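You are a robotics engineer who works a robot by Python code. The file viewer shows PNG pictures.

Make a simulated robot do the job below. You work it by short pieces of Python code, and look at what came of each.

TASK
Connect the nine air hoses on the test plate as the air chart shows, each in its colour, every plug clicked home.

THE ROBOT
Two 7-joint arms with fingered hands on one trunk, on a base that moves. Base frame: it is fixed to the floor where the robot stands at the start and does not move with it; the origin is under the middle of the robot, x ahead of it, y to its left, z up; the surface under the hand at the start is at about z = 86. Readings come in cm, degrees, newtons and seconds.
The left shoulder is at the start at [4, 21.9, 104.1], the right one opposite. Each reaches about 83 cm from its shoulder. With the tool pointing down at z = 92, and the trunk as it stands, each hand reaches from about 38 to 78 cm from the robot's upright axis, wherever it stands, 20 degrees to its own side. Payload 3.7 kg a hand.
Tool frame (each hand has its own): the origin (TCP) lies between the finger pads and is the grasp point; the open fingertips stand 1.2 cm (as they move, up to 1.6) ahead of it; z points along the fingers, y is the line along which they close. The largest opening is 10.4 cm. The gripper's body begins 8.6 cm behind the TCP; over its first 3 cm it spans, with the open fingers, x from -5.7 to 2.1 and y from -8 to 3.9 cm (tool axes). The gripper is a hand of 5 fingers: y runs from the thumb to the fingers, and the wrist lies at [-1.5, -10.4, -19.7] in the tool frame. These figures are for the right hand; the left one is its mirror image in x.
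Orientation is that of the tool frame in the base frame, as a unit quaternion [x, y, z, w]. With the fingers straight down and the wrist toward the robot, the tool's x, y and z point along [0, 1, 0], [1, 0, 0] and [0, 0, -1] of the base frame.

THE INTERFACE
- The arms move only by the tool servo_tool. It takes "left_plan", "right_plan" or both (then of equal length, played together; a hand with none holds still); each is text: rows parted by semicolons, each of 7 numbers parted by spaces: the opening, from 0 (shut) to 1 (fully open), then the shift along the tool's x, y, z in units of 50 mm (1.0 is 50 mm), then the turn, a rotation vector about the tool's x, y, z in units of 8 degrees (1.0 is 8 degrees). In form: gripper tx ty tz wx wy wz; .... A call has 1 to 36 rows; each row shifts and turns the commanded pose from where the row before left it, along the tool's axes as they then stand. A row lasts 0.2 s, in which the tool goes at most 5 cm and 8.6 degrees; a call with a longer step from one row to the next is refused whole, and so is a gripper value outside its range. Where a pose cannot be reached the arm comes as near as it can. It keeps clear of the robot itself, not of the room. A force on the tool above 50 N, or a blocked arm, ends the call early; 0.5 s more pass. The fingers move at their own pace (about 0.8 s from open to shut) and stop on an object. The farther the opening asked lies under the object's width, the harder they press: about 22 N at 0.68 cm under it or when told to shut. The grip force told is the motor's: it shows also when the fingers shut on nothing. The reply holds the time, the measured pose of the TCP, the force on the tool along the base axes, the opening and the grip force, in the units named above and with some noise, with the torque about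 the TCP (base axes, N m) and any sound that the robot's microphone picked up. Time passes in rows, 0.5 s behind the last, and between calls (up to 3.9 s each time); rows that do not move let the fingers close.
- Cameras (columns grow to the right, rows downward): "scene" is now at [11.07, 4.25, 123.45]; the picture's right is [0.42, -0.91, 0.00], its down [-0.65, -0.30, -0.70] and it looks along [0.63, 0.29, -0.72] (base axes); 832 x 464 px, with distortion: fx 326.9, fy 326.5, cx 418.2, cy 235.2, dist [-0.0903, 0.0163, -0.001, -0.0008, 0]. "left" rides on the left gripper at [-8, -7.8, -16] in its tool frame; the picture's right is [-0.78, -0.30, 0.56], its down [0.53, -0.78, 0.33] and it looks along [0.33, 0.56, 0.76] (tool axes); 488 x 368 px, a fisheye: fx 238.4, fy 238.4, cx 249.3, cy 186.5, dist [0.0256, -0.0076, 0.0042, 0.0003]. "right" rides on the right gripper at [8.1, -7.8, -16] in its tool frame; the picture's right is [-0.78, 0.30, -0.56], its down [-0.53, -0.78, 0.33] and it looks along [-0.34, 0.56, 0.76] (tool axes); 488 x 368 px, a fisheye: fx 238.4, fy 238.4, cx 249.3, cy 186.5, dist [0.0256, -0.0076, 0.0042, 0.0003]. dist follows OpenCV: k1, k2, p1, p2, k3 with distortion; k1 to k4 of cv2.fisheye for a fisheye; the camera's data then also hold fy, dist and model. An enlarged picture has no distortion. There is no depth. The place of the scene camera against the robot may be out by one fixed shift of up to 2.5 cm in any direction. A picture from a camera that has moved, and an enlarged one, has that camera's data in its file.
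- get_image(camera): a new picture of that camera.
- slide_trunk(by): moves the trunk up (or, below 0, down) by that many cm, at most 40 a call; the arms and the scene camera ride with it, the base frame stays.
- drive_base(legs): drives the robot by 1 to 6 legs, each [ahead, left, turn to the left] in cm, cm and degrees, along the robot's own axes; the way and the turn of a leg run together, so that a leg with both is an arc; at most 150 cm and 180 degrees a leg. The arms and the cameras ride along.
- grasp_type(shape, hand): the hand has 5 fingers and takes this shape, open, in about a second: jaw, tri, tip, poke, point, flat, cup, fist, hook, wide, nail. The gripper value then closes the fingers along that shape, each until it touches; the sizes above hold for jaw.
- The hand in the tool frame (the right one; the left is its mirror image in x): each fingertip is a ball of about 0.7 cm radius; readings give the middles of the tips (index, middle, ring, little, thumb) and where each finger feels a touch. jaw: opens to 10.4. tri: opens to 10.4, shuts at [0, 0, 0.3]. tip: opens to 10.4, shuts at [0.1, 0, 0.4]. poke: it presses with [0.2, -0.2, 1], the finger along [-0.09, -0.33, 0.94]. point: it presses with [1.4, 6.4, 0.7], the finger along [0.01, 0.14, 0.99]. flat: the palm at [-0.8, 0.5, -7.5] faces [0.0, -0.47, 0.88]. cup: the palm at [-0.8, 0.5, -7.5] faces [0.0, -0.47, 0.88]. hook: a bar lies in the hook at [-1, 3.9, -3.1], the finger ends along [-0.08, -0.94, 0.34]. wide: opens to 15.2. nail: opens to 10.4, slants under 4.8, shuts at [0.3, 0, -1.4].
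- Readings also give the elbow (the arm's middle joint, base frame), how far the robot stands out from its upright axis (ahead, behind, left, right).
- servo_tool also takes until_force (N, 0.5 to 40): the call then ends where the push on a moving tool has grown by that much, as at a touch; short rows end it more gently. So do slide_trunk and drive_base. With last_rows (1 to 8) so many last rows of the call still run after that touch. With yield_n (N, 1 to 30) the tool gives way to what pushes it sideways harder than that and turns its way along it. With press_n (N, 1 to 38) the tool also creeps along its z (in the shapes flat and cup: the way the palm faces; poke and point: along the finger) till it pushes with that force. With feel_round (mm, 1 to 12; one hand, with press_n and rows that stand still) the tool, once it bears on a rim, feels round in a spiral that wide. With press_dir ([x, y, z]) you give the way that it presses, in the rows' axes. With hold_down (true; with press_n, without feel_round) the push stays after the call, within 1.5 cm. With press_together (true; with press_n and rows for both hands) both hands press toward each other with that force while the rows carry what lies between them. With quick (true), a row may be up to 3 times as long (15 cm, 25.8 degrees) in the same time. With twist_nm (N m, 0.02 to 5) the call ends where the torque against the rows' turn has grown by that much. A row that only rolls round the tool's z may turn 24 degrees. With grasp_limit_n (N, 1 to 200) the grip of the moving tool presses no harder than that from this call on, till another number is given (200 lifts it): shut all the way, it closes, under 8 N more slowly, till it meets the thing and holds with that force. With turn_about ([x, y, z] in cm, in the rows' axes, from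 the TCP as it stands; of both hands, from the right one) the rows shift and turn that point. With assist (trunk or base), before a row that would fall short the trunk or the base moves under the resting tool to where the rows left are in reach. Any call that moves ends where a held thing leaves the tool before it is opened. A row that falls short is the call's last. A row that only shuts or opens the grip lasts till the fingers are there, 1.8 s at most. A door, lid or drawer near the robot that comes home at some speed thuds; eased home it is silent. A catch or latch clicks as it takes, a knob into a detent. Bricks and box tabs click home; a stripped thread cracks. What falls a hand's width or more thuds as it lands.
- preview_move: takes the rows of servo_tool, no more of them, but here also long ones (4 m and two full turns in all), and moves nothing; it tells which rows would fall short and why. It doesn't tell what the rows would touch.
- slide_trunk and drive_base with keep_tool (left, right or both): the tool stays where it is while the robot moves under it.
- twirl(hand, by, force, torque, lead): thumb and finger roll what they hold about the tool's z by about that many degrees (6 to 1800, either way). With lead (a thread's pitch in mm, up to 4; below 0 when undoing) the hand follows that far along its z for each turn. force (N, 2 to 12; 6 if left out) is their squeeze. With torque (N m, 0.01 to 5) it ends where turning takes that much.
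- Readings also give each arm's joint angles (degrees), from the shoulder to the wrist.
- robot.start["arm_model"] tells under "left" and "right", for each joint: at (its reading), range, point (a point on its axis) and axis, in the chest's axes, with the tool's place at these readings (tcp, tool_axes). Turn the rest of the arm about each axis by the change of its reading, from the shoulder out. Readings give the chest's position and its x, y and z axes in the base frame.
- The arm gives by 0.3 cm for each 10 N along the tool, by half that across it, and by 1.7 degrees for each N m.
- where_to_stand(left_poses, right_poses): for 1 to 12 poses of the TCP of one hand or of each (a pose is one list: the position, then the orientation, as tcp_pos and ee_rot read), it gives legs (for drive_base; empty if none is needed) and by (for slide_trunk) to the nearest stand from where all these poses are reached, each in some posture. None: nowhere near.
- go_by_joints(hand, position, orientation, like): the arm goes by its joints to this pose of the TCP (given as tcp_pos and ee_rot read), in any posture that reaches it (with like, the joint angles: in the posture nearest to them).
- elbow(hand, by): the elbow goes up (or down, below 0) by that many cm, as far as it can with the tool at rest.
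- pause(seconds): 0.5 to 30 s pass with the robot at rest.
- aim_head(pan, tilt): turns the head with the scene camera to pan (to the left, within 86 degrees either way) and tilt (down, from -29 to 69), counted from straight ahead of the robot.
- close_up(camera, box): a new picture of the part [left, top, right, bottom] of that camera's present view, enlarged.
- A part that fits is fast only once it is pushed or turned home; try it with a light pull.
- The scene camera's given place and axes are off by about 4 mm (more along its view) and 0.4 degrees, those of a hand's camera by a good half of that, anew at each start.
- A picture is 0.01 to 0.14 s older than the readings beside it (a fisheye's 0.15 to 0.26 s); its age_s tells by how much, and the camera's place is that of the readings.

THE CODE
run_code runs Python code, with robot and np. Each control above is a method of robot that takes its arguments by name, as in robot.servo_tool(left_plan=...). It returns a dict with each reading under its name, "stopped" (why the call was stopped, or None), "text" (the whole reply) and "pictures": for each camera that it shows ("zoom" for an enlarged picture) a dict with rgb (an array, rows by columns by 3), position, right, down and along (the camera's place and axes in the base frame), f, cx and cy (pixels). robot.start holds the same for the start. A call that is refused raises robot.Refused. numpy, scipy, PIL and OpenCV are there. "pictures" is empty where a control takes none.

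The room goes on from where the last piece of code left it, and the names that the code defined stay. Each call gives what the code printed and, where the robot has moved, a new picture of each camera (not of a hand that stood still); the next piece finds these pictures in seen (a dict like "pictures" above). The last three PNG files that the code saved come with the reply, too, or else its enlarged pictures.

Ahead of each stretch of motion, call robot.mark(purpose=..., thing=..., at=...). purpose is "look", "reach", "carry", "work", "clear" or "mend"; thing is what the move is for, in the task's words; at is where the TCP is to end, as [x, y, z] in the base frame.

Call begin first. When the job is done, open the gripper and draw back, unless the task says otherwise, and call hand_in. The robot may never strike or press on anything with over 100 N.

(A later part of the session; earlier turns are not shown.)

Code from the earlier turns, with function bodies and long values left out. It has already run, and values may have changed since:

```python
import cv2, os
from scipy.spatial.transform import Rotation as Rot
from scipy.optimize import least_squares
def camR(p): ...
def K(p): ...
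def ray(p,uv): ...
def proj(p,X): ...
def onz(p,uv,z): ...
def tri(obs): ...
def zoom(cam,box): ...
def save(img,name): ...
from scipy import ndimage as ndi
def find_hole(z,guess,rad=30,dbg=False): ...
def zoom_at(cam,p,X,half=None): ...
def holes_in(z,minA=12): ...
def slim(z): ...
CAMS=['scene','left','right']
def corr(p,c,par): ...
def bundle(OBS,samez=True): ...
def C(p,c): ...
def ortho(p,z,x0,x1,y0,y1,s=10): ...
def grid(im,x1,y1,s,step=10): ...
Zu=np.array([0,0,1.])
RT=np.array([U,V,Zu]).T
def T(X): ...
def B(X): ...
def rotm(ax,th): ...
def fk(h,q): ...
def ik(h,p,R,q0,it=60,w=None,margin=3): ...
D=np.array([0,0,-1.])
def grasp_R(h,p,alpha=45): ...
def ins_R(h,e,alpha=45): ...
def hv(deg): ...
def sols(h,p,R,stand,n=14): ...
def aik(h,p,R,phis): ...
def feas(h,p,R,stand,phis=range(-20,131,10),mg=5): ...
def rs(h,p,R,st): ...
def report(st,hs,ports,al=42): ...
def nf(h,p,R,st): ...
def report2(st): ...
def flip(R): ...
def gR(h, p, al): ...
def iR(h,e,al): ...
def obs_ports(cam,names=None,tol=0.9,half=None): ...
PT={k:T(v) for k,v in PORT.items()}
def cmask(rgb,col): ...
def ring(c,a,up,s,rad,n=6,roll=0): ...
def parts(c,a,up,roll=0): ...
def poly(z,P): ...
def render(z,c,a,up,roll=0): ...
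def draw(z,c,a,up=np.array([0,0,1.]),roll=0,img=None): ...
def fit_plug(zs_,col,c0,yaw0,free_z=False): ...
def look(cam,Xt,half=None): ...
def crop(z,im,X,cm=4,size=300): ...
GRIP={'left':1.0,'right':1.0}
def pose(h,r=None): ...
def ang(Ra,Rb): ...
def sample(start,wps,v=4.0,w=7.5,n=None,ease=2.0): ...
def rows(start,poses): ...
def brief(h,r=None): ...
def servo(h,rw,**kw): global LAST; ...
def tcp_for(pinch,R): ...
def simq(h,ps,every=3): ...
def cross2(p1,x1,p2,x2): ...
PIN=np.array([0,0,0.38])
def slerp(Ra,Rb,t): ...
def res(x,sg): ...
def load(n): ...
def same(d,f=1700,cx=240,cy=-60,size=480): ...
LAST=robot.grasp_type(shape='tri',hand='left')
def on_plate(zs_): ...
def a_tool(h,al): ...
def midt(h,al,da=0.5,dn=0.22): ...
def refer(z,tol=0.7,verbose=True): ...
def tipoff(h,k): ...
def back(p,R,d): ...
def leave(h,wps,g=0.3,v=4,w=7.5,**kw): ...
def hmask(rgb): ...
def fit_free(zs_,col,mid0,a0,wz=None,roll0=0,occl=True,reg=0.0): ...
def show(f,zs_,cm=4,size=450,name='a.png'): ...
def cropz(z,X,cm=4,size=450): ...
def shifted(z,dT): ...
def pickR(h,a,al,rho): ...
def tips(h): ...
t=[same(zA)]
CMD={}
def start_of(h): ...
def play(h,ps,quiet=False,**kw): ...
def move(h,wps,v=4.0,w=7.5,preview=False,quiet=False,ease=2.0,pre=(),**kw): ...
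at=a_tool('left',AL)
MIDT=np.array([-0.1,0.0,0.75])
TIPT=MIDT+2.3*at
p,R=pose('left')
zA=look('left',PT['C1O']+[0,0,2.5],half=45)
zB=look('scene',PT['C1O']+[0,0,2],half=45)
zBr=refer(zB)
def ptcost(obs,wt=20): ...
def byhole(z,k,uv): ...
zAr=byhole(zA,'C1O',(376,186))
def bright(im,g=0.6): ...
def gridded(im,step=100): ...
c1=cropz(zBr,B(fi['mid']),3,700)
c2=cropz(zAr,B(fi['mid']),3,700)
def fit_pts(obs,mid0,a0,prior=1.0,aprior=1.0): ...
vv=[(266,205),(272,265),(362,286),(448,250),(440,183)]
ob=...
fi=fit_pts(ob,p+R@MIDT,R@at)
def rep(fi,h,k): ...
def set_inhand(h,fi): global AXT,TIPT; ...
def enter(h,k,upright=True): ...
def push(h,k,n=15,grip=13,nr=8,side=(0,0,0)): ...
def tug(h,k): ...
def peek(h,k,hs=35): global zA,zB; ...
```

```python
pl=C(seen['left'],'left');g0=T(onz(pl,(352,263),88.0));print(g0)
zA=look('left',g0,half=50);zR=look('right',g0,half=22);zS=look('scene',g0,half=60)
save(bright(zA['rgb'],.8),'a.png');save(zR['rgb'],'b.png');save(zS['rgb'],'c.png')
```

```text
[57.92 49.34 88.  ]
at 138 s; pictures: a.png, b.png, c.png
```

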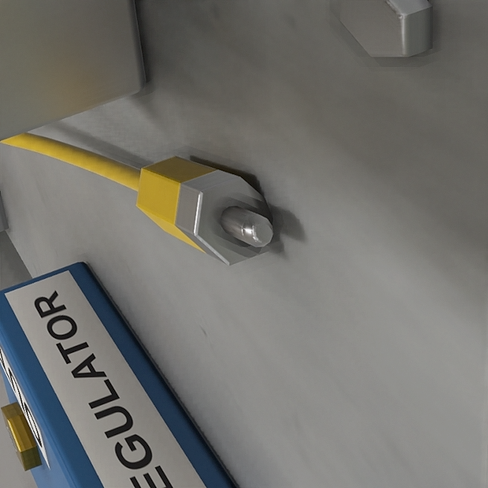

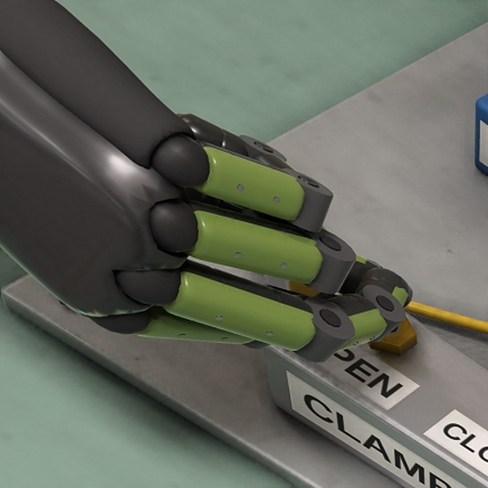

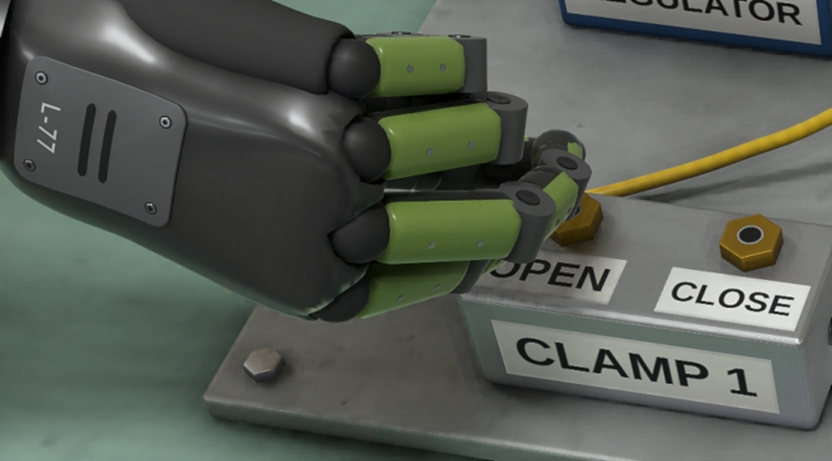

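```python
flat=lambda zt,wt=20:(lambda m,a: wt*((m[2]+1.3*a[2]-0.75*np.sqrt(1-a[2]**2))-zt)**2+3*a[2]**2)
pc_=ptcost([(zA,1.0,(265,232))]);fl=flat(87.15)
f7=fit_free([zA],'y',g0+[0.3,-0.5,0],[-0.45,0.89,0],wz=lambda m,a:pc_(m,a)+fl(m,a));print(f7['mid'],f7['at']);zA0=zA
AL=58;a_=f7['at']*[1,1,0];Rg=pickR('left',a_,AL,5);MIDT=midt('left',AL,0.5,0.5)+[0,-0.1,0];pg=f7['mid']-Rg@MIDT
p,R=pose('left');print(ang(R,Rg))
robot.mark(purpose='mend',thing='dropped yellow plug',at=B(pg).round(1).tolist())
wps=[(p+[-1,2,5],slerp(R,Rg,0.1),0.2),(np.array([56,50,104.]),slerp(R,Rg,0.55),0.24),(pg+[-0.5,1.5,7],Rg,0.24),(pg+[0,0.3,3.5],Rg,0.24)]
ps=move('left',wps,preview=True);simq('left',ps,4)
for q,Q,g in ps[::3]: print(q.round(),'cam',(q+Q@[-8,-7.8,-16]).round(),'wrist',(q+Q@[1.5,-10.4,-19.7]).round())
show(f7,[zA])
```

```text
[58.17 49.06 87.86] [-0.5   0.87  0.03]
154.18377981167166
24 rows: ['every row is in reach', 'left fingertips at the last pose, as now bent (base frame): [[47.1, 60.2, 91.1], [46.2, 61.3, 92.0], [46.2, 58.8, 98.1], [45.7, 59.1, 99.2], [46.2, 60.3, 91.6]]']
0 True [  40.   58.  -43.   80.  133.  -63. -154.] [ 18.  66. 107.]
4 True [  33.   74.  -41.  103.  135.  -30. -129.] [ 12.  70. 113.]
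8 True [ 45.  80. -55. 118.  43. -18. -17.] [ 12.  71. 116.]
12 True [ 43.  66. -45. 123.  20. -59.  12.] [ 17.  68. 111.]
16 True [ 49.  47. -47. 115.   9. -92.  25.] [ 24.  62. 106.]
20 True [  52.   31.  -48.   94.    1. -109.   37.] [ 29.  55. 104.]
23 True [  51.   25.  -49.   83.   -2. -107.   44.] [ 29.  52. 103.]
[55. 44. 94.] cam [45. 61. 95.] wrist [ 47.  62. 105.]
[ 55.  47. 100.] cam [ 39.  58. 100.] wrist [ 41.  61. 110.]
[ 55.  48. 102.] cam [ 36.  54. 103.] wrist [ 38.  58. 112.]
[ 56.  50. 104.] cam [ 36.  48. 105.] wrist [ 36.  54. 114.]
[ 56.  50. 104.] cam [ 39.  42. 107.] wrist [ 37.  48. 116.]
[ 57.  50. 103.] cam [ 44.  36. 108.] wrist [ 40.  42. 116.]
[ 57.  50. 100.] cam [ 50.  33. 107.] wrist [ 45.  38. 115.]
[58. 50. 95.] cam [ 58.  33. 104.] wrist [ 52.  36. 112.]
at 138 s; pictures: scene, a.png
```

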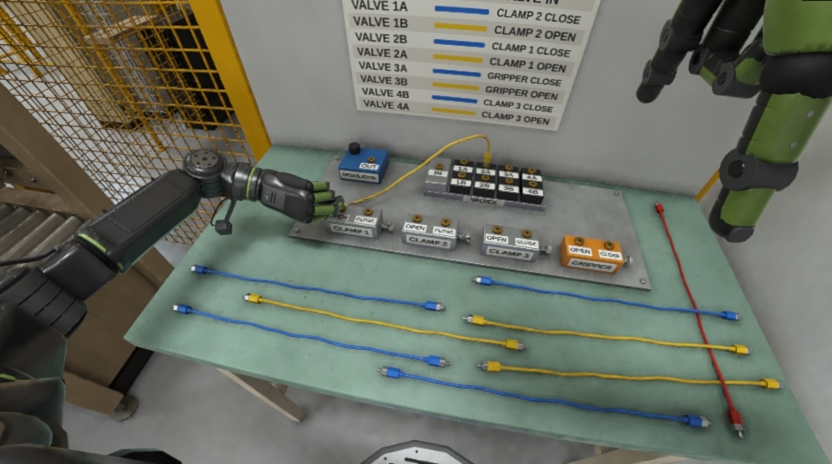

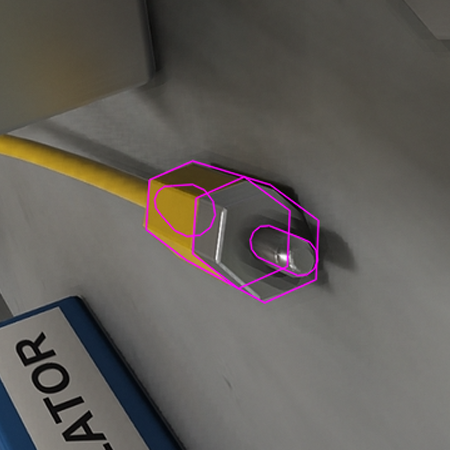

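```python
CMD.pop('left',None)
move('left',wps)
zA=look('left',f7['mid'],half=40);zS=look('scene',f7['mid'],half=50)
f8=fit_free([zA0,zA],'y',f7['mid'],f7['at'],wz=pc_);print(f8['mid'],f8['at']);show(f8,[zA0,zA,zS])
```

```text
t=143.5 left p=[58.33 48.93 91.66] F=[ 0.3  -0.48  0.7 ] tq=[0.   0.02 0.03] w=2.44 gf=0.0 q=[  49.   24.  -46.   83.   -4. -108.   43.] el=[ 29.  51. 102.] stop=None
    ["left joints allow a turn about the tool's z of: [130.0, -70.0]"]
    err [0.13 0.03 0.2 ] 0.13
[58.79 48.48 87.59] [-0.48  0.88 -0.02]
at 144 s; pictures: scene, left, a.png
```

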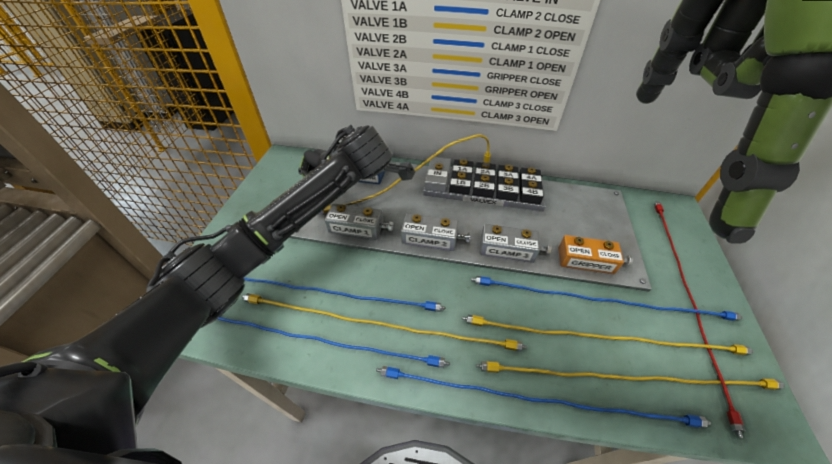

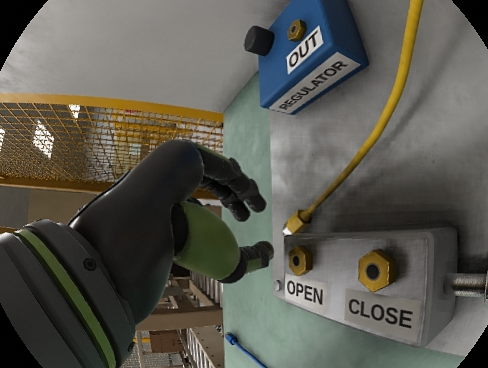

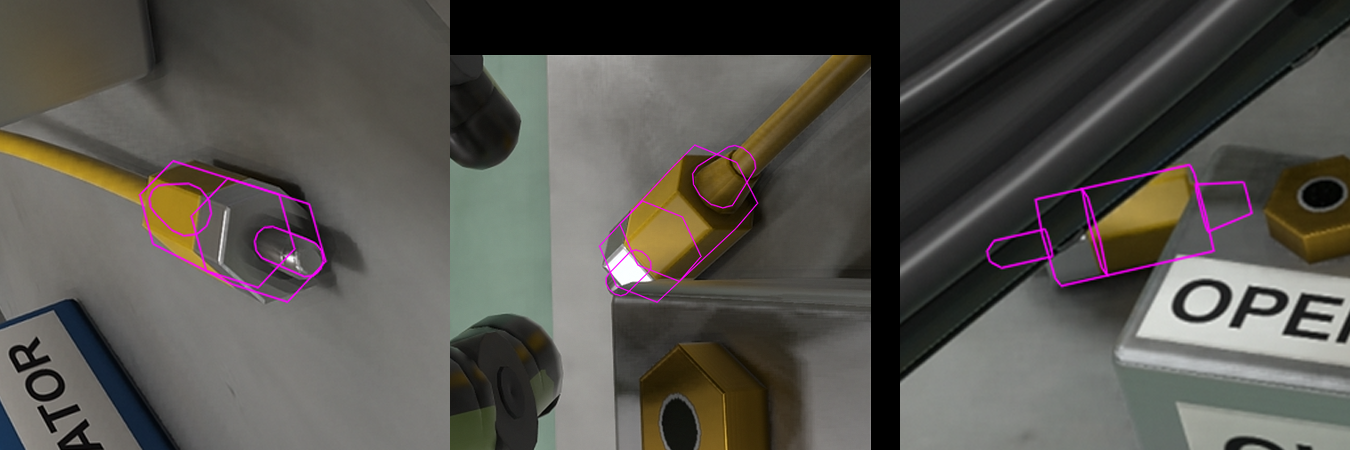

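```python
pl=refer(look('left',PT['C1O']+[0,-2,0],half=85));save(pl['rgb'],'a.png')
zc=C(load('015_zoom'),'scene')
print(T(onz(zc,[(45,360),(132,282),(340,402),(417,315)],91.0)))
f9=fit_free([zA0,refer(zA,tol=0.5)],'y',f8['mid'],f8['at'],wz=pc_);print(f9['mid'],f9['at'])
```

```text
refer ['C1O', 'C1C'] shift [-0.06  0.14  0.15] rest 0.02
[[52.7  45.43 91.  ]
 [57.6  45.58 91.  ]
 [52.53 35.07 91.  ]
 [57.72 35.2  91.  ]]
refer ['C1O'] shift [-0.04  0.11  0.16] rest 0.0
[58.67 48.73 87.72] [-0.52  0.85 -0.01]
at 144 s; pictures: a.png
```

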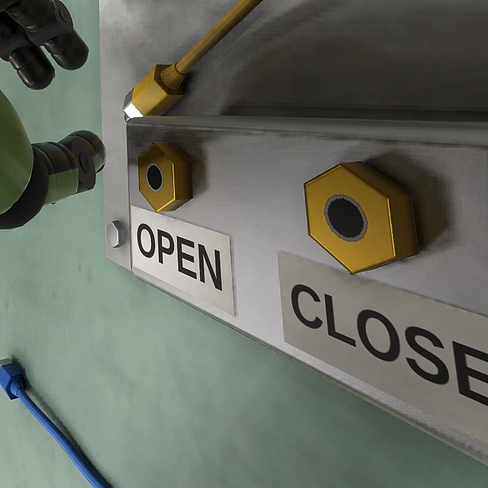

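```python
AL=76;a_=hv(109);mid=np.array([58.73,48.62,87.65]);Rg=pickR('left',a_,AL,1.5);MIDT=midt('left',AL,0.3,0.45)+[0,-0.15,0];pg=mid-Rg@MIDT
move('left',[(pg+[0,0.4,3.0],Rg,0.23),(pg+[0,0.05,1.0],Rg,0.23),(pg+[0,0,-0.5],Rg,0.23)],v=1.5,w=6,until_force=3)
print(tips('left'));p,R=pose('left');print('mid in tool',R.T@(mid-p),MIDT)
zA=look('left',mid,half=45);save(bright(zA['rgb'],.8),'a.png')
```

```text
t=146.4 left p=[58.94 48.43 88.47] F=[0.42 0.52 1.3 ] tq=[-0.03 -0.03 -0.03] w=2.35 gf=0.1 q=[ 40.  32. -37.  91.  10. -90.  41.] el=[ 25.  56. 100.] stop=stopped in row 8 (left hand): the force on the tool changed by as much as was asked; the commanded pose now lies on the row's line, as far along as the tool got
    ['left_touch: [[-1.34, 1.9, 1.15], -, -, -, [-0.82, -3.53, -2.91]]', "left joints allow a turn about the tool's z of: [120.0, -100.0]", "stopped in row 8 (left hand): the force on the tool changed by as much as was asked; the commanded pose now lies on the row's line, as far along as the tool got"]
    err [ 0.02 -0.05 -0.87] 0.2
[[60.83 48.29 87.95]
 [60.51 49.95 88.25]
 [57.03 47.85 88.15]]
mid in tool [ 0.04 -0.16  0.85] [ 0.18 -0.15  0.51]
at 146 s; pictures: scene, left, a.png
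```

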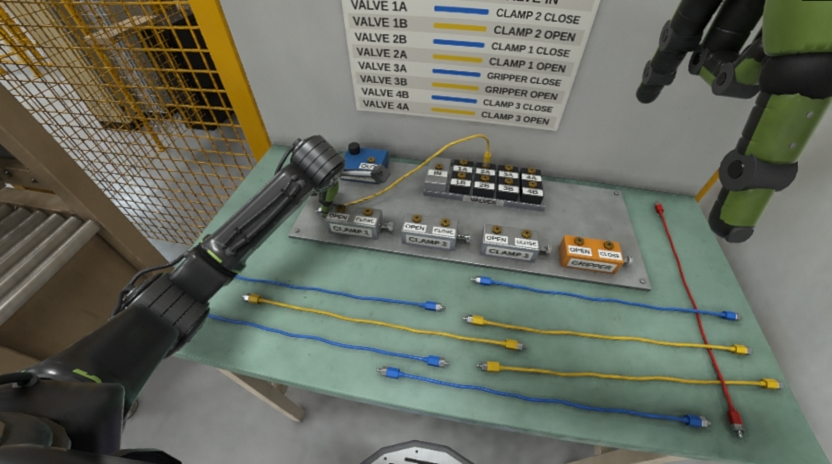

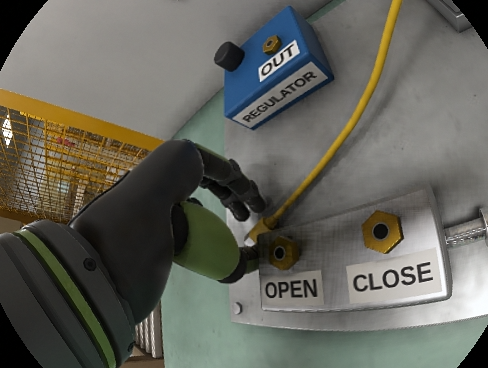

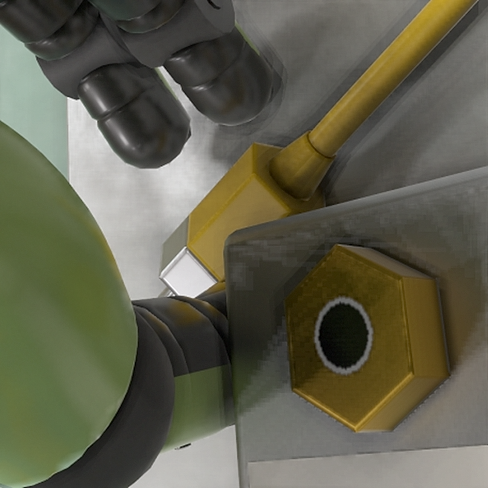

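```python
p,R=pose('left');q=p+[0,0.15,-0.2]
play('left',[(q,R,0.23),(q,R,0.0),(q,R,0.0)],grasp_limit_n=9);print(tips('left'),LAST['left_fingertips'])
zA=look('left',mid,half=45);t=[same(zA)]
robot.mark(purpose='carry',thing='yellow hose plug to CLAMP 1 OPEN',at=B(PT['C1O']+[0,0,1.8]).round(1).tolist())
play('left',[(q+[0.2*dz,0.1*dz,dz],R,0.0) for dz in (0.3,0.8,1.4)]);print(LAST['left_fingertips'])
p,R=pose('left');zA=look('left',p+R@PIN,half=42);t.append(same(zA));save(np.hstack(t),'a.png')
```

```text
t=147.9 left p=[59.07 48.47 88.52] F=[0.75 1.06 4.1 ] tq=[ 0.01 -0.06  0.01] w=0.79 gf=5.0 q=[ 40.  32. -36.  91.  10. -89.  41.] el=[ 25.  55. 100.] stop=None
    ['left_mean force: [0.8, 1.17, 4.37]', 'left_touch: [[-1.12, 0.85, 0.89], [0.76, 0.26, 0.66], -, -, [-0.03, -0.96, 0.63]]', 'right_mean force: [0.12, -0.2, -0.37]', "left joints allow a turn about the tool's z of: [120.0, -100.0]"]
    err [-0.13  0.12 -0.25] 0.2
[[60.26 47.95 87.9 ]
 [59.42 49.7  88.34]
 [57.68 48.12 88.28]] [[-1.01, 0.94, 0.41], [0.97, 0.73, 0.45], [2.49, -0.69, -5.77], [3.59, -0.78, -6.43], [0.08, -1.43, 0.22]]
t=149.4 left p=[59.18 48.7  89.69] F=[-0.92  0.92 -0.1 ] tq=[-0.01  0.03  0.  ] w=0.0 gf=6.6 q=[ 42.  32. -36.  91.  11. -91.  40.] el=[ 25.  56. 101.] stop=stopped in row 3 (left hand): the held thing left the tool; the commanded pose is now the measured one
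    ["left joints allow a turn about the tool's z of: [120.0, -100.0]", 'stopped in row 3 (left hand): the held thing left the tool; the commanded pose is now the measured one']
    err [ 0.04  0.03 -0.02] 0.19
[[-0.87, 0.44, 0.35], [0.98, 0.29, 0.41], [2.47, -0.65, -5.52], [3.66, -0.81, -6.21], [-0.06, -0.71, 0.36]]
at 150 s; pictures: scene, left, a.png
```

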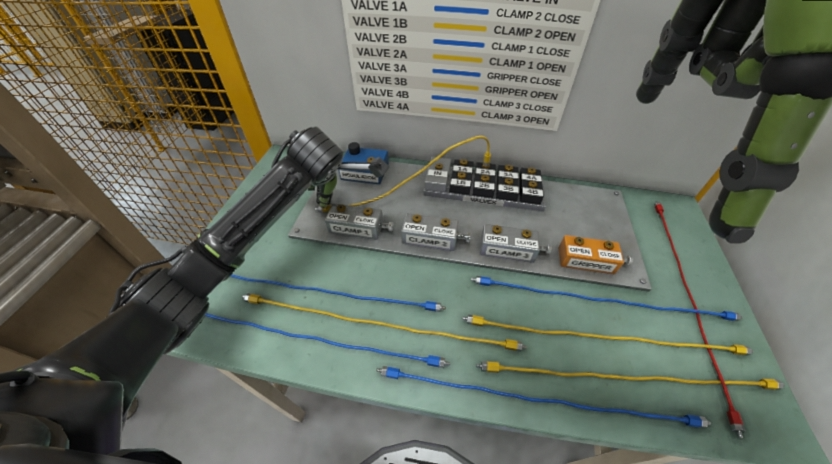

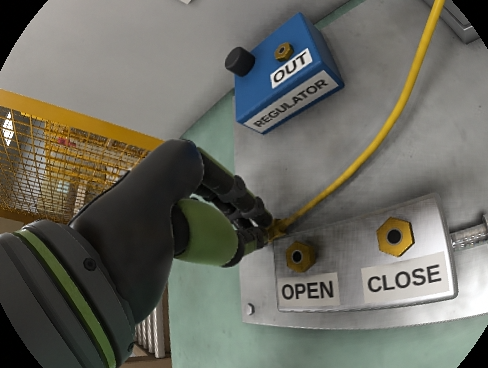

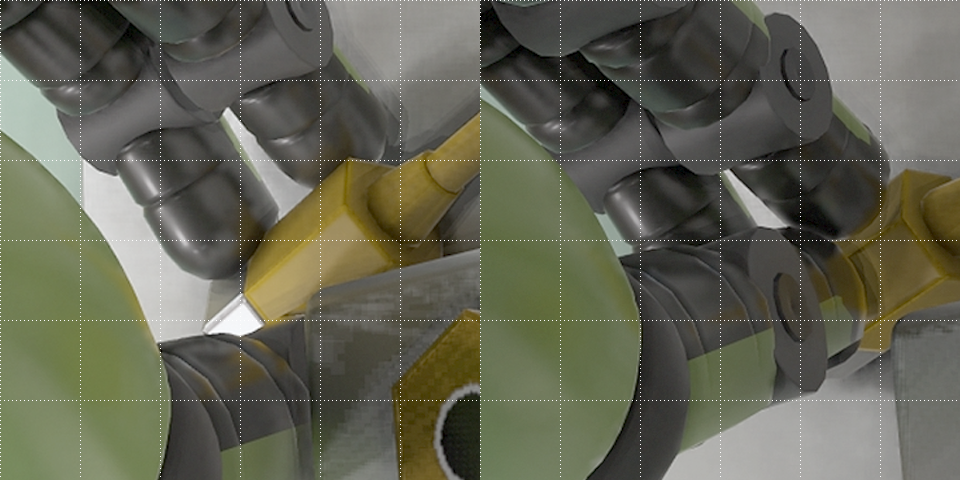

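```python
def full(cam): return C(robot.get_image(camera=cam)['pictures'][cam],cam)
zH=look('scene',[66,32,92],half=95);pL=full('left');zL=C(zoom('left',[265,0,488,245]),'left')
def centre_pts(z,col,step=12):
    m=cmask(z['rgb'],col).astype(np.uint8);m=cv2.morphologyEx(m,cv2.MORPH_OPEN,np.ones((2,2),np.uint8))
    dt=cv2.distanceTransform(m,cv2.DIST_L2,5);return dt
def trace(zA_,uvs,zB_,col,zr=(86,112)):
    dt=cv2.GaussianBlur(centre_pts(zB_,col),(0,0),1);out=[]
    for uv in uvs:
        P=np.array([onz(zA_,uv,z) for z in np.arange(zr[0],zr[1],0.1)]);q=proj(zB_,P)
        v=ndi.map_coordinates(dt,[q[:,1],q[:,0]],order=1,cval=0);pk=[i for i in range(1,len(v)-1) if v[i]>1 and v[i]>=v[i-1] and v[i]>v[i+1]]
        print(uv,[T(P[i]).round(1).tolist() for i in pk])
save(gridded(zH['rgb']),'a.png');save(gridded(zL['rgb']),'b.png')
```

```text
at 150 s; pictures: a.png, b.png
```

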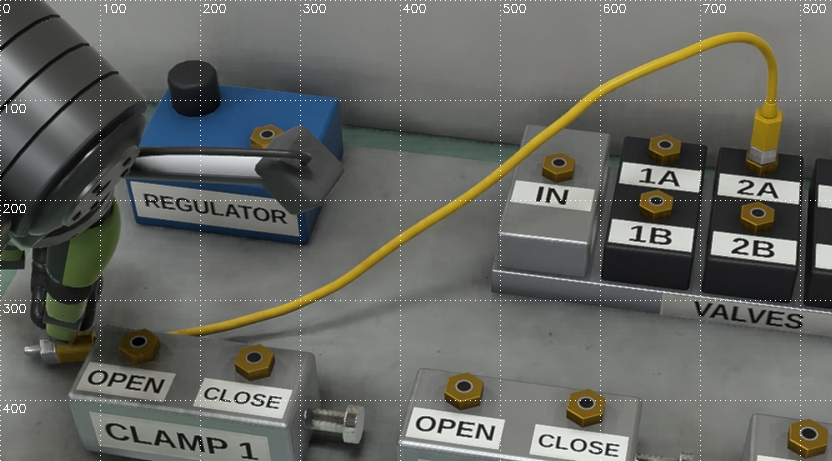

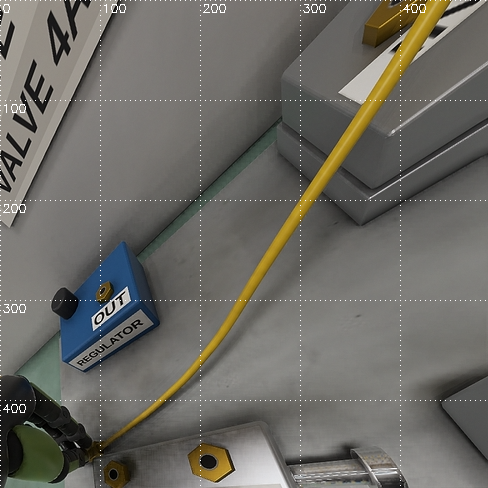

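```python
trace(zH,[(200,329),(260,315),(330,286),(400,240),(450,208),(500,172),(550,130),(600,90)],zL,'y')
print(LAST['right_joint angles'],pose('right')[0])
st=(*T(LAST['chest position'])[:2],0.8,LAST['chest position'][2])
for al in (60,90):
    R_=gR('right',hv(120),-al);print(al,rs('right',(65,36,91),R_,st),rs('right',(65,36,104),R_,st))
for ph,q,E,g in feas('right',(65,36,91),gR('right',hv(120),-60),st,range(20,101,20)): print(ph,q.round(),E.round())
```

```text
(200, 329) [[60.4, 42.1, 88.8]]
(260, 315) [[61.2, 39.1, 89.5], [56.4, 37.1, 94.4], [55.5, 36.7, 95.3]]
(330, 286) [[62.5, 35.7, 90.9]]
(400, 240) [[64.4, 32.5, 92.8]]
(450, 208) [[65.4, 30.2, 94.3]]
(500, 172) [[69.2, 28.4, 93.8], [68.5, 28.3, 94.4]]
(550, 130) []
(600, 90) []
[148.3, 38.5, -82.8, 123.0, -64.7, 97.5, -92.7] [ 30.14   8.38 128.67]
60 neg - pos - neg 30..120 pos -
90 neg - pos - neg - pos -
at 150 s; pictures: none, as the robot has not moved
```

```python
def frame(z,y):
    z=np.array(z,float);z/=np.linalg.norm(z);y=np.array(y,float);y=y-z*(y@z);y/=np.linalg.norm(y);return np.array([np.cross(y,z),y,z]).T
Rh=frame([0.1,0.62,-0.78],[0.95,0.25,0]);hp=np.array([65.2,30.7,94.0]);ph_=hp+Rh[:,2]*1.0
for q in (ph_,ph_+[0,0,10],ph_-Rh[:,2]*6): print(rs('right',q,Rh,st))
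sol=[x for x in feas('right',ph_-Rh[:,2]*6+[0,0,3],Rh,st,[60]) if x[1][5]<0];print(sol[0][1].round(),sol[0][2].round())
Rl=gR('left',[-0.35,0.55,-0.76],42);print(rs('left',(56,56,102),Rl,st))
robot.mark(purpose='mend',thing='dropped yellow plug',at=B([56,57,102]).round(1).tolist())
p,R=pose('left');CMD.pop('left',None)
move('left',[(p+[0,0.8,4],R,0.2),(np.array([55,58,103.]),Rl,0.32)])
robot.mark(purpose='mend',thing='yellow hose, to lift its plug off the plate',at=B(ph_).round(1).tolist())
LAST=robot.grasp_type(shape='tri',hand='right');GRIP['right']=1.0
def gbj(h,p,R,like):
    global LAST
    LAST=robot.go_by_joints(hand=h,position=B(p).tolist(),orientation=Rot.from_matrix(RT@R).as_quat().tolist(),like=[float(x) for x in like]);CMD[h]=(np.array(p,float),R);brief(h)
try: gbj('right',ph_-Rh[:,2]*8+[-4,0,6],Rh,sol[0][1])
except robot.Refused as e: print(e)
```

```text
neg 0..130 pos 10..120
neg 0..130 pos 20..130
neg 0..130 pos 10..120
[ 65.  14. -64.  78.  41. -45.  66.] [ 35. -10. 108.]
neg -20..110 pos 40..110
t=152.2 left p=[ 55.23  58.05 102.95] F=[-1.  -0.8 -0.3] tq=[-0.01 -0.03  0.  ] w=3.25 gf=0.0 q=[  44.   43.  -13.  101.   27. -104.   41.] el=[ 23.  61. 105.] stop=None
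    ["left joints allow a turn about the tool's z of: [130.0, -130.0]"]
    err [-0.23 -0.05  0.05] 0.27
t=158.3 right p=[ 60.39  26.49 105.52] F=[ 0.63  0.07 -0.7 ] tq=[-0.01 -0.01  0.01] w=10.15 gf=0.1 q=[ 65.  19. -60.  93.  40. -56.  71.] el=[ 35. -12. 108.] stop=None
at 158 s; pictures: scene, right, left
```

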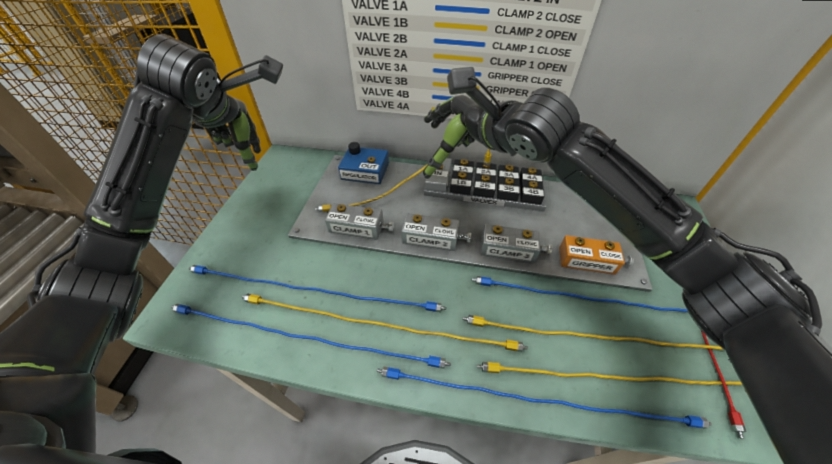

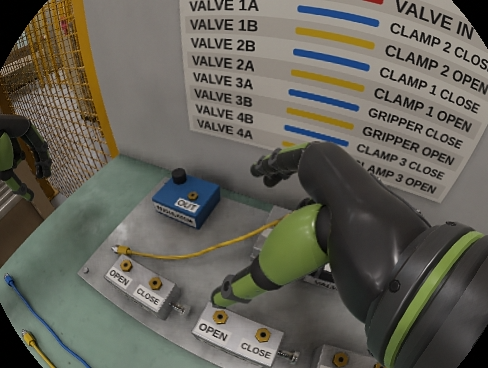

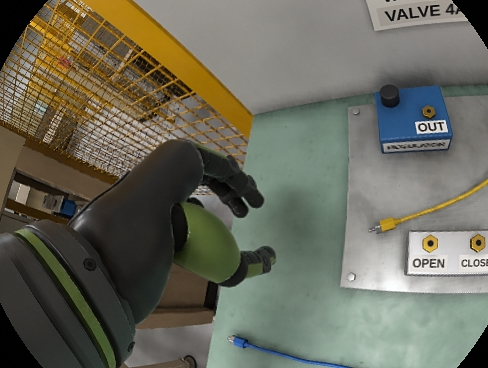

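```python
Rh=frame([0.12,0.1,-0.98],[0.9,0.43,0]);hp=np.array([64.4,32.5,92.8]);ph_=hp+Rh[:,2]*1.0
GRIP['right']=0.8
move('right',[(ph_+[-0.5,0,5],Rh,0.36),(ph_,Rh,0.36)],v=3,until_force=4) if 0 else None
move('right',[(ph_+[-0.3,0,4.5],Rh,0.36),(ph_,Rh,0.36)],v=3)
zR=look('right',hp,half=50);save(bright(zR['rgb'],.8),'a.png');print(LAST['right_fingertips'])
```

```text
t=160.6 right p=[64.49 32.55 91.77] F=[-0.05  0.22 -0.1 ] tq=[-0.    0.03  0.  ] w=3.66 gf=0.2 q=[ 76.  -4. -87.  56.  45. -49.  49.] el=[ 37.   0. 113.] stop=None
    ["right joints allow a turn about the tool's z of: [50.0, -50.0]"]
    err [0.03 0.05 0.04] 0.25
[[0.89, 2.63, 0.36], [-0.83, 2.58, 0.38], [-2.4, -0.7, -5.51], [-3.67, -0.8, -6.13], [0.05, -2.57, 0.3]]
at 161 s; pictures: scene, right, a.png
```

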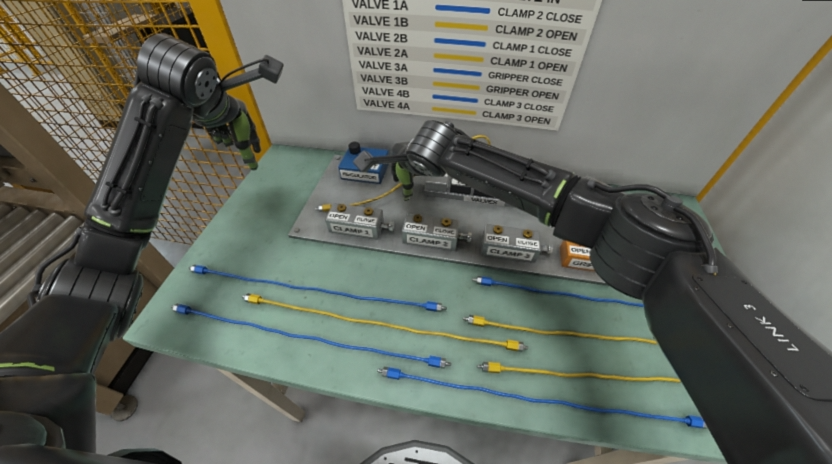

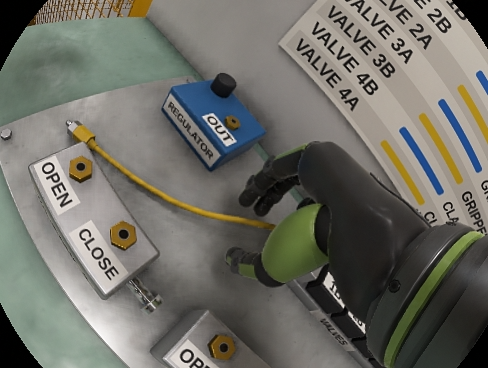

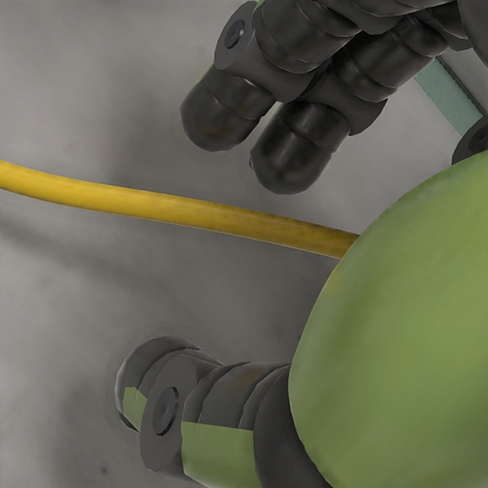

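```python
p,R=start_of('right')
move('right',[(p+[0.5,0,3],R,0.0),(np.array([66,32.5,101.5]),R,0.0)],v=2,pre=[0.0],grasp_limit_n=6)
print(LAST['right_fingertips'])
```

```text
t=163.9 right p=[ 66.03  32.47 101.4 ] F=[ 0.82  0.02 -0.5 ] tq=[-0.   -0.01  0.  ] w=0.02 gf=6.9 q=[ 87.  -4. -86.  55.  57. -54.  44.] el=[ 38.   0. 119.] stop=None
    ["right joints allow a turn about the tool's z of: [50.0, -40.0]"]
    err [-0.03  0.03  0.1 ] 0.25
[[0.98, 0.58, 0.48], [-0.82, 0.0, 0.29], [-2.53, -0.5, -6.54], [-3.67, -0.59, -6.98], [0.11, -0.88, 0.48]]
at 164 s; pictures: scene, right
```

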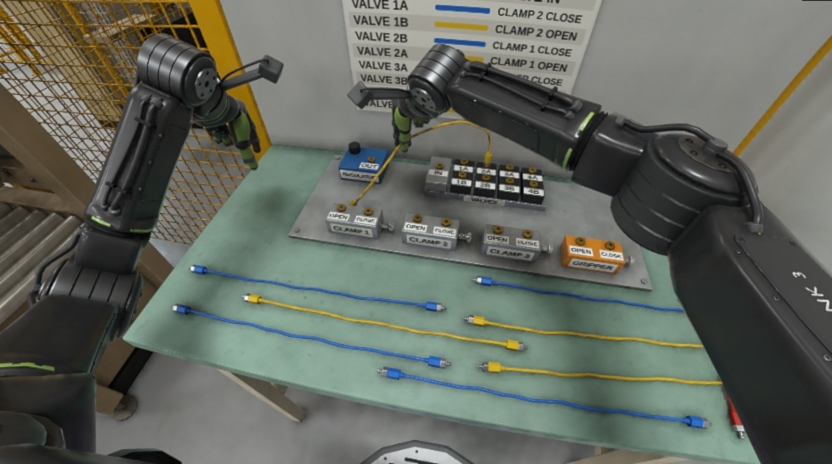

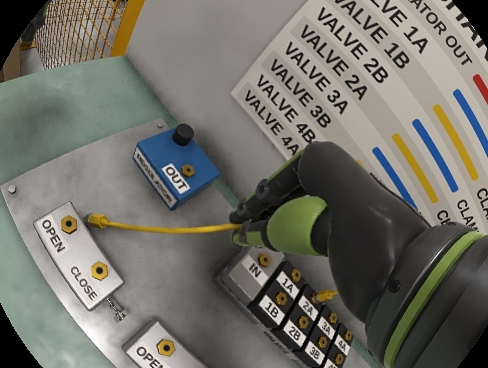

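```python
p,R=start_of('right')
move('right',[(np.array([67.5,34,107.]),R,0.0)],v=2)
def blob(p,col,near,rad=60):
    m=cmask(p['rgb'],col).astype(np.uint8);dt=cv2.distanceTransform(m,cv2.DIST_L2,5);uv=proj(p,B(near));yy,xx=np.mgrid[:m.shape[0],:m.shape[1]]
    dt=cv2.GaussianBlur(dt,(0,0),1.2)*(np.hypot(xx-uv[0],yy-uv[1])<rad);i=np.unravel_index(np.argmax(dt),dt.shape);return np.array([i[1],i[0]],float)
g0=np.array([63,42,93.]);ps_={c:full(c) for c in CAMS}
X,e=tri([(ps_[c],blob(ps_[c],'y',g0,35)) for c in CAMS]);g0=T(X);print(g0,np.round(e,2))
zz=[look(c,g0,half=45 if c=='scene' else 30) for c in CAMS]
fh=fit_free(zz,'y',g0+[0,0,-0.3],[-0.2,0.4,-0.9]);print(fh['mid'],fh['at'],fh['cost']);show(fh,zz)
```

```text
t=165.7 right p=[ 67.56  34.08 107.03] F=[ 0.27 -0.16 -0.5 ] tq=[ 0.04 -0.02  0.03] w=0.02 gf=6.2 q=[ 92. -10. -81.  42.  63. -56.  34.] el=[ 37.   4. 122.] stop=None
    ["right joints allow a turn about the tool's z of: [30.0, -30.0]"]
    err [-0.06 -0.08 -0.03] 0.25
[64.56 38.   90.53] [0.79 0.82 0.06]
[64.54 37.33 89.77] [-0.08  0.05 -1.  ] -14.086042193960022
at 169 s; pictures: scene, right, a.png
```

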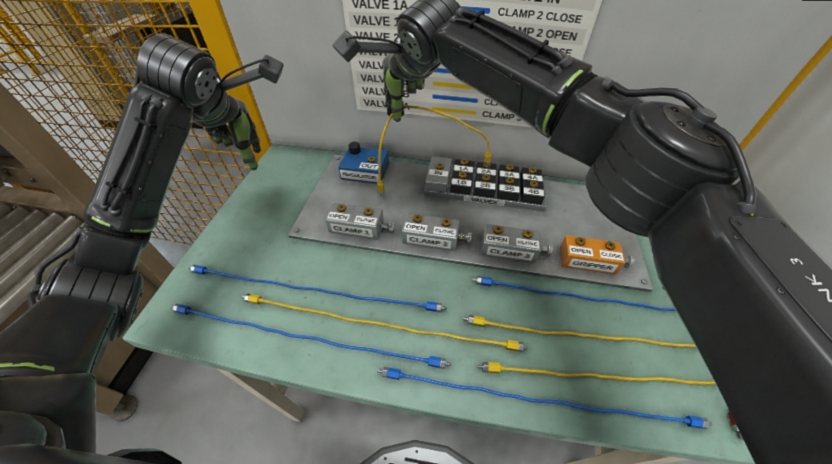

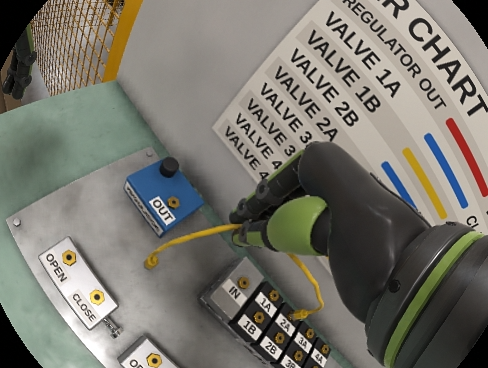

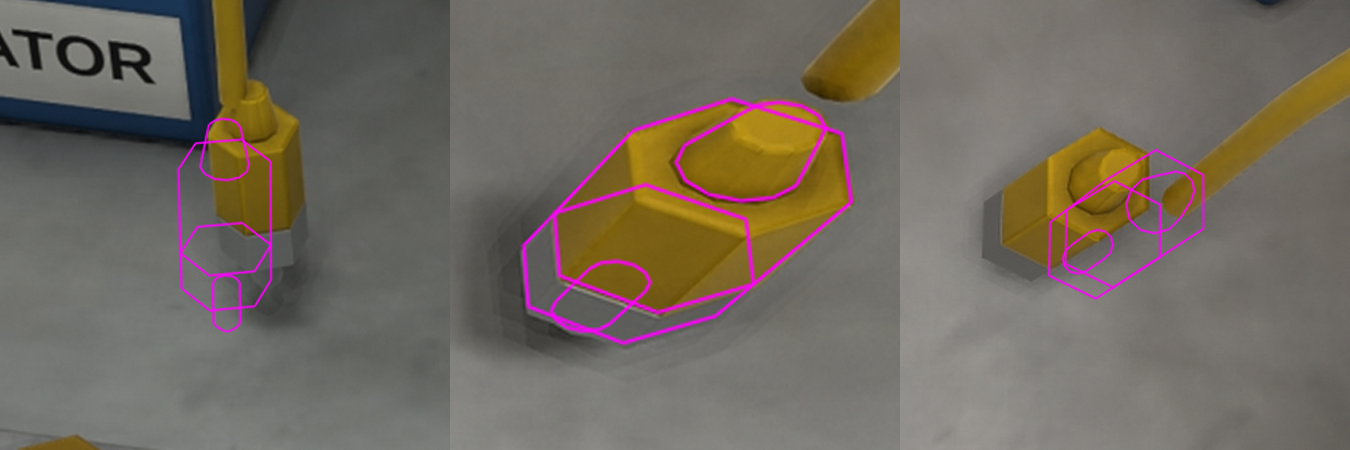

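```python
for i in range(16):
    rr=robot.close_up(camera='scene',box=[350,165,420,205]);z=C(rr['pictures']['zoom'],'scene');m=cmask(z['rgb'],'y').astype(np.uint8);dt=cv2.distanceTransform(m,cv2.DIST_L2,5)
    ys,xs=np.nonzero(dt>0.7*dt.max());print(rr.get('time_s'),T(onz(z,(xs.mean(),ys.mean()),90.2))[:2],end=' | ')
```

```text
None [64.59 37.98] | None [64.59 37.98] | None [64.59 37.98] | None [64.59 37.98] | None [64.59 37.98] | None [64.59 37.98] | None [64.59 37.98] | None [64.59 37.98] | None [64.59 37.98] | None [64.59 37.98] | None [64.59 37.98] | None [64.59 37.98] | None [64.59 37.98] | None [64.59 37.98] | None [64.59 37.98] | None [64.59 37.98] |
at 173 s; pictures: 417_zoom.png, 418_zoom.png, 419_zoom.png
```

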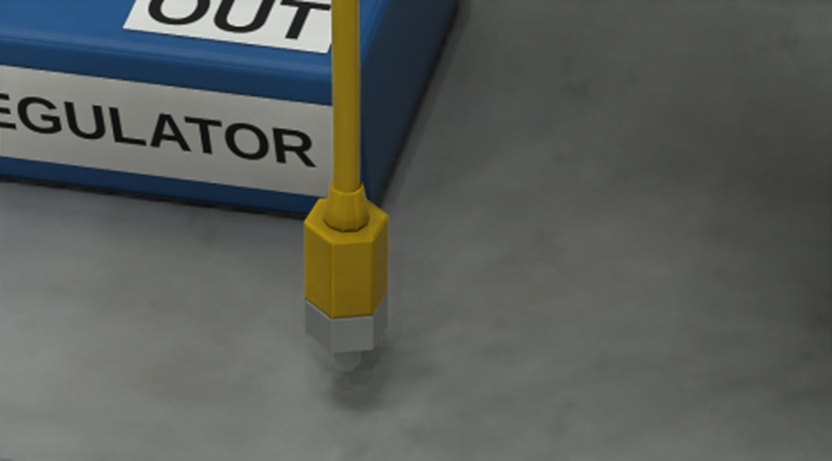

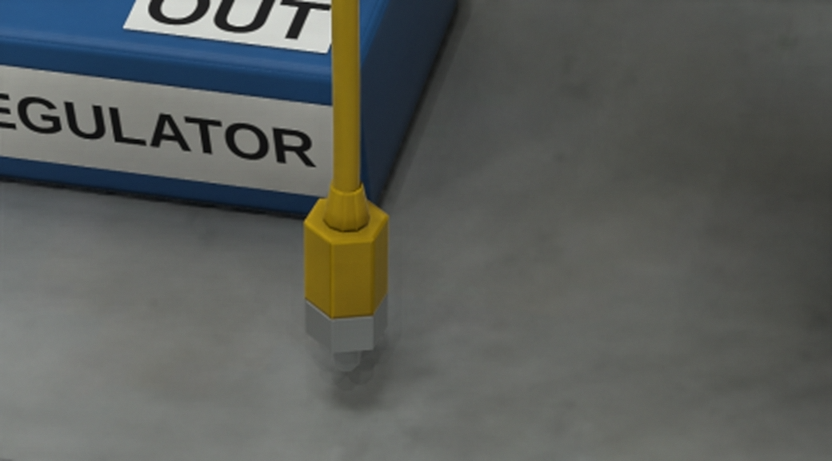

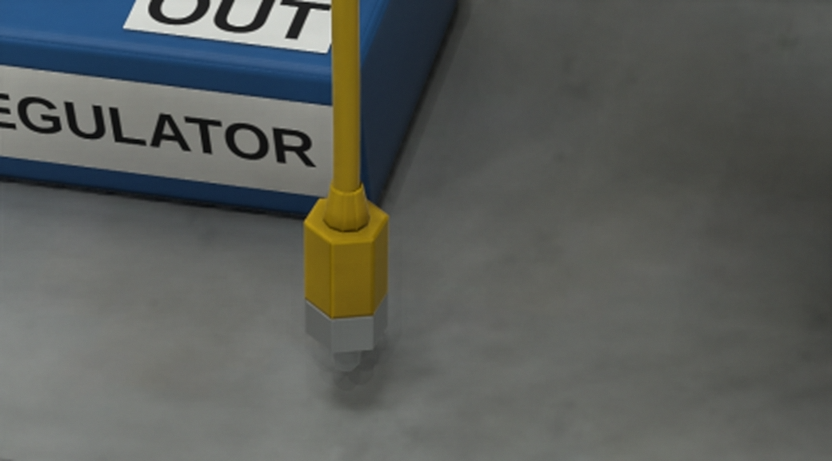

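```python
g0=np.array([64.6,37.9,89.9]);zz=[look(c,g0,half=45 if c=='scene' else 30) for c in CAMS]
fh=fit_free(zz,'y',g0,[-0.05,0.05,-1]);print(fh['mid'],fh['at'],fh['cost']);show(fh,zz)
def vR(h,a,e,al):
    """tool axes for a plug pointing along a, the fingers reaching toward horizontal e"""
    a=np.array(a,float)/np.linalg.norm(a);return Rot.from_rotvec(np.cross(D,a)/max(np.linalg.norm(np.cross(D,a)),1e-9)*np.arccos(np.clip(D@a,-1,1))).as_matrix()@iR(h,e,al)
AL=38;Rg=vR('left',fh['at'],hv(-75),AL);print(rs('left',fh['mid'],Rg,st))
```

```text
[64.49 37.69 90.39] [-0.06  0.05 -1.  ] -19.292377447060296
neg -20..130 pos 0..130
at 173 s; pictures: a.png
```

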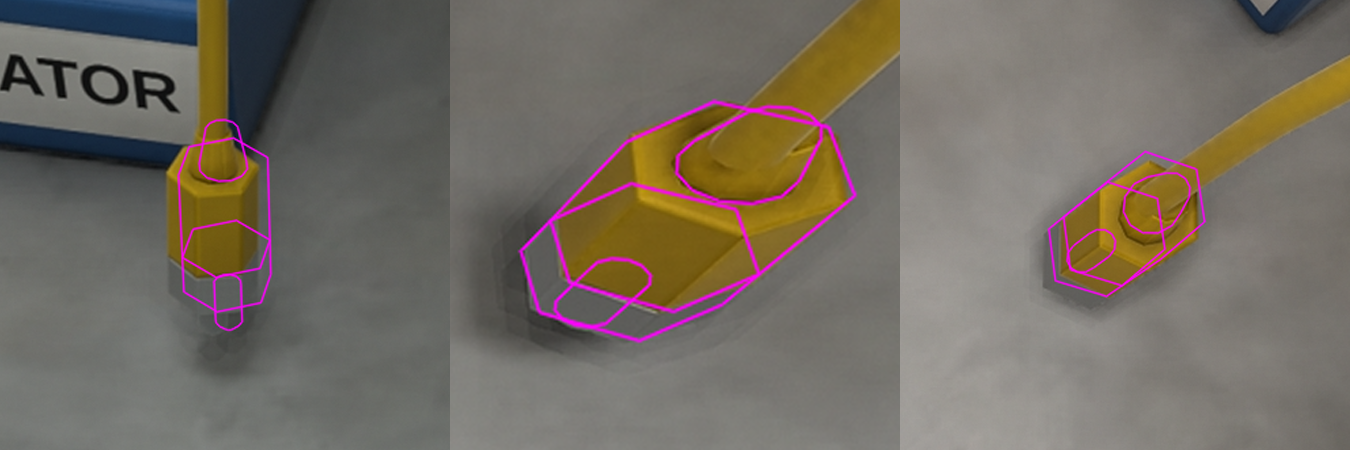

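```python
AL=40;e_=hv(-75);Rg=vR('left',[-0.03,0.03,-1],e_,AL);MIDT=midt('left',AL,0.5,0.2)+[0,-0.1,0];pg=fh['mid']-Rg@MIDT
robot.mark(purpose='reach',thing='hanging yellow plug',at=B(pg).round(1).tolist())
p,R=pose('left')
move('left',[(pg-e_*8+[0,0,6],slerp(R,Rg,0.8),0.3),(pg-e_*3+[0,0,0.8],Rg,0.3)],v=3)
zz=[look(c,fh['mid'],half=45 if c=='scene' else 35) for c in CAMS]
f2=fit_free(zz,'y',fh['mid'],fh['at']);print(f2['mid'],f2['at'],f2['cost']);show(f2,zz)
```

```text
t=175.2 left p=[63.78 40.74 91.54] F=[0.12 0.08 0.  ] tq=[-0.02 -0.03 -0.01] w=3.1 gf=0.0 q=[ 32.  23.  -7.  85.  43. -66.  33.] el=[23. 52. 97.] stop=None
    ["left joints allow a turn about the tool's z of: [80.0, -110.0]"]
    err [-0.01  0.05  0.16] 0.36
[64.35 37.63 90.47] [-0.09  0.06 -0.99] -10.296253666919215
at 175 s; pictures: scene, left, a.png
```

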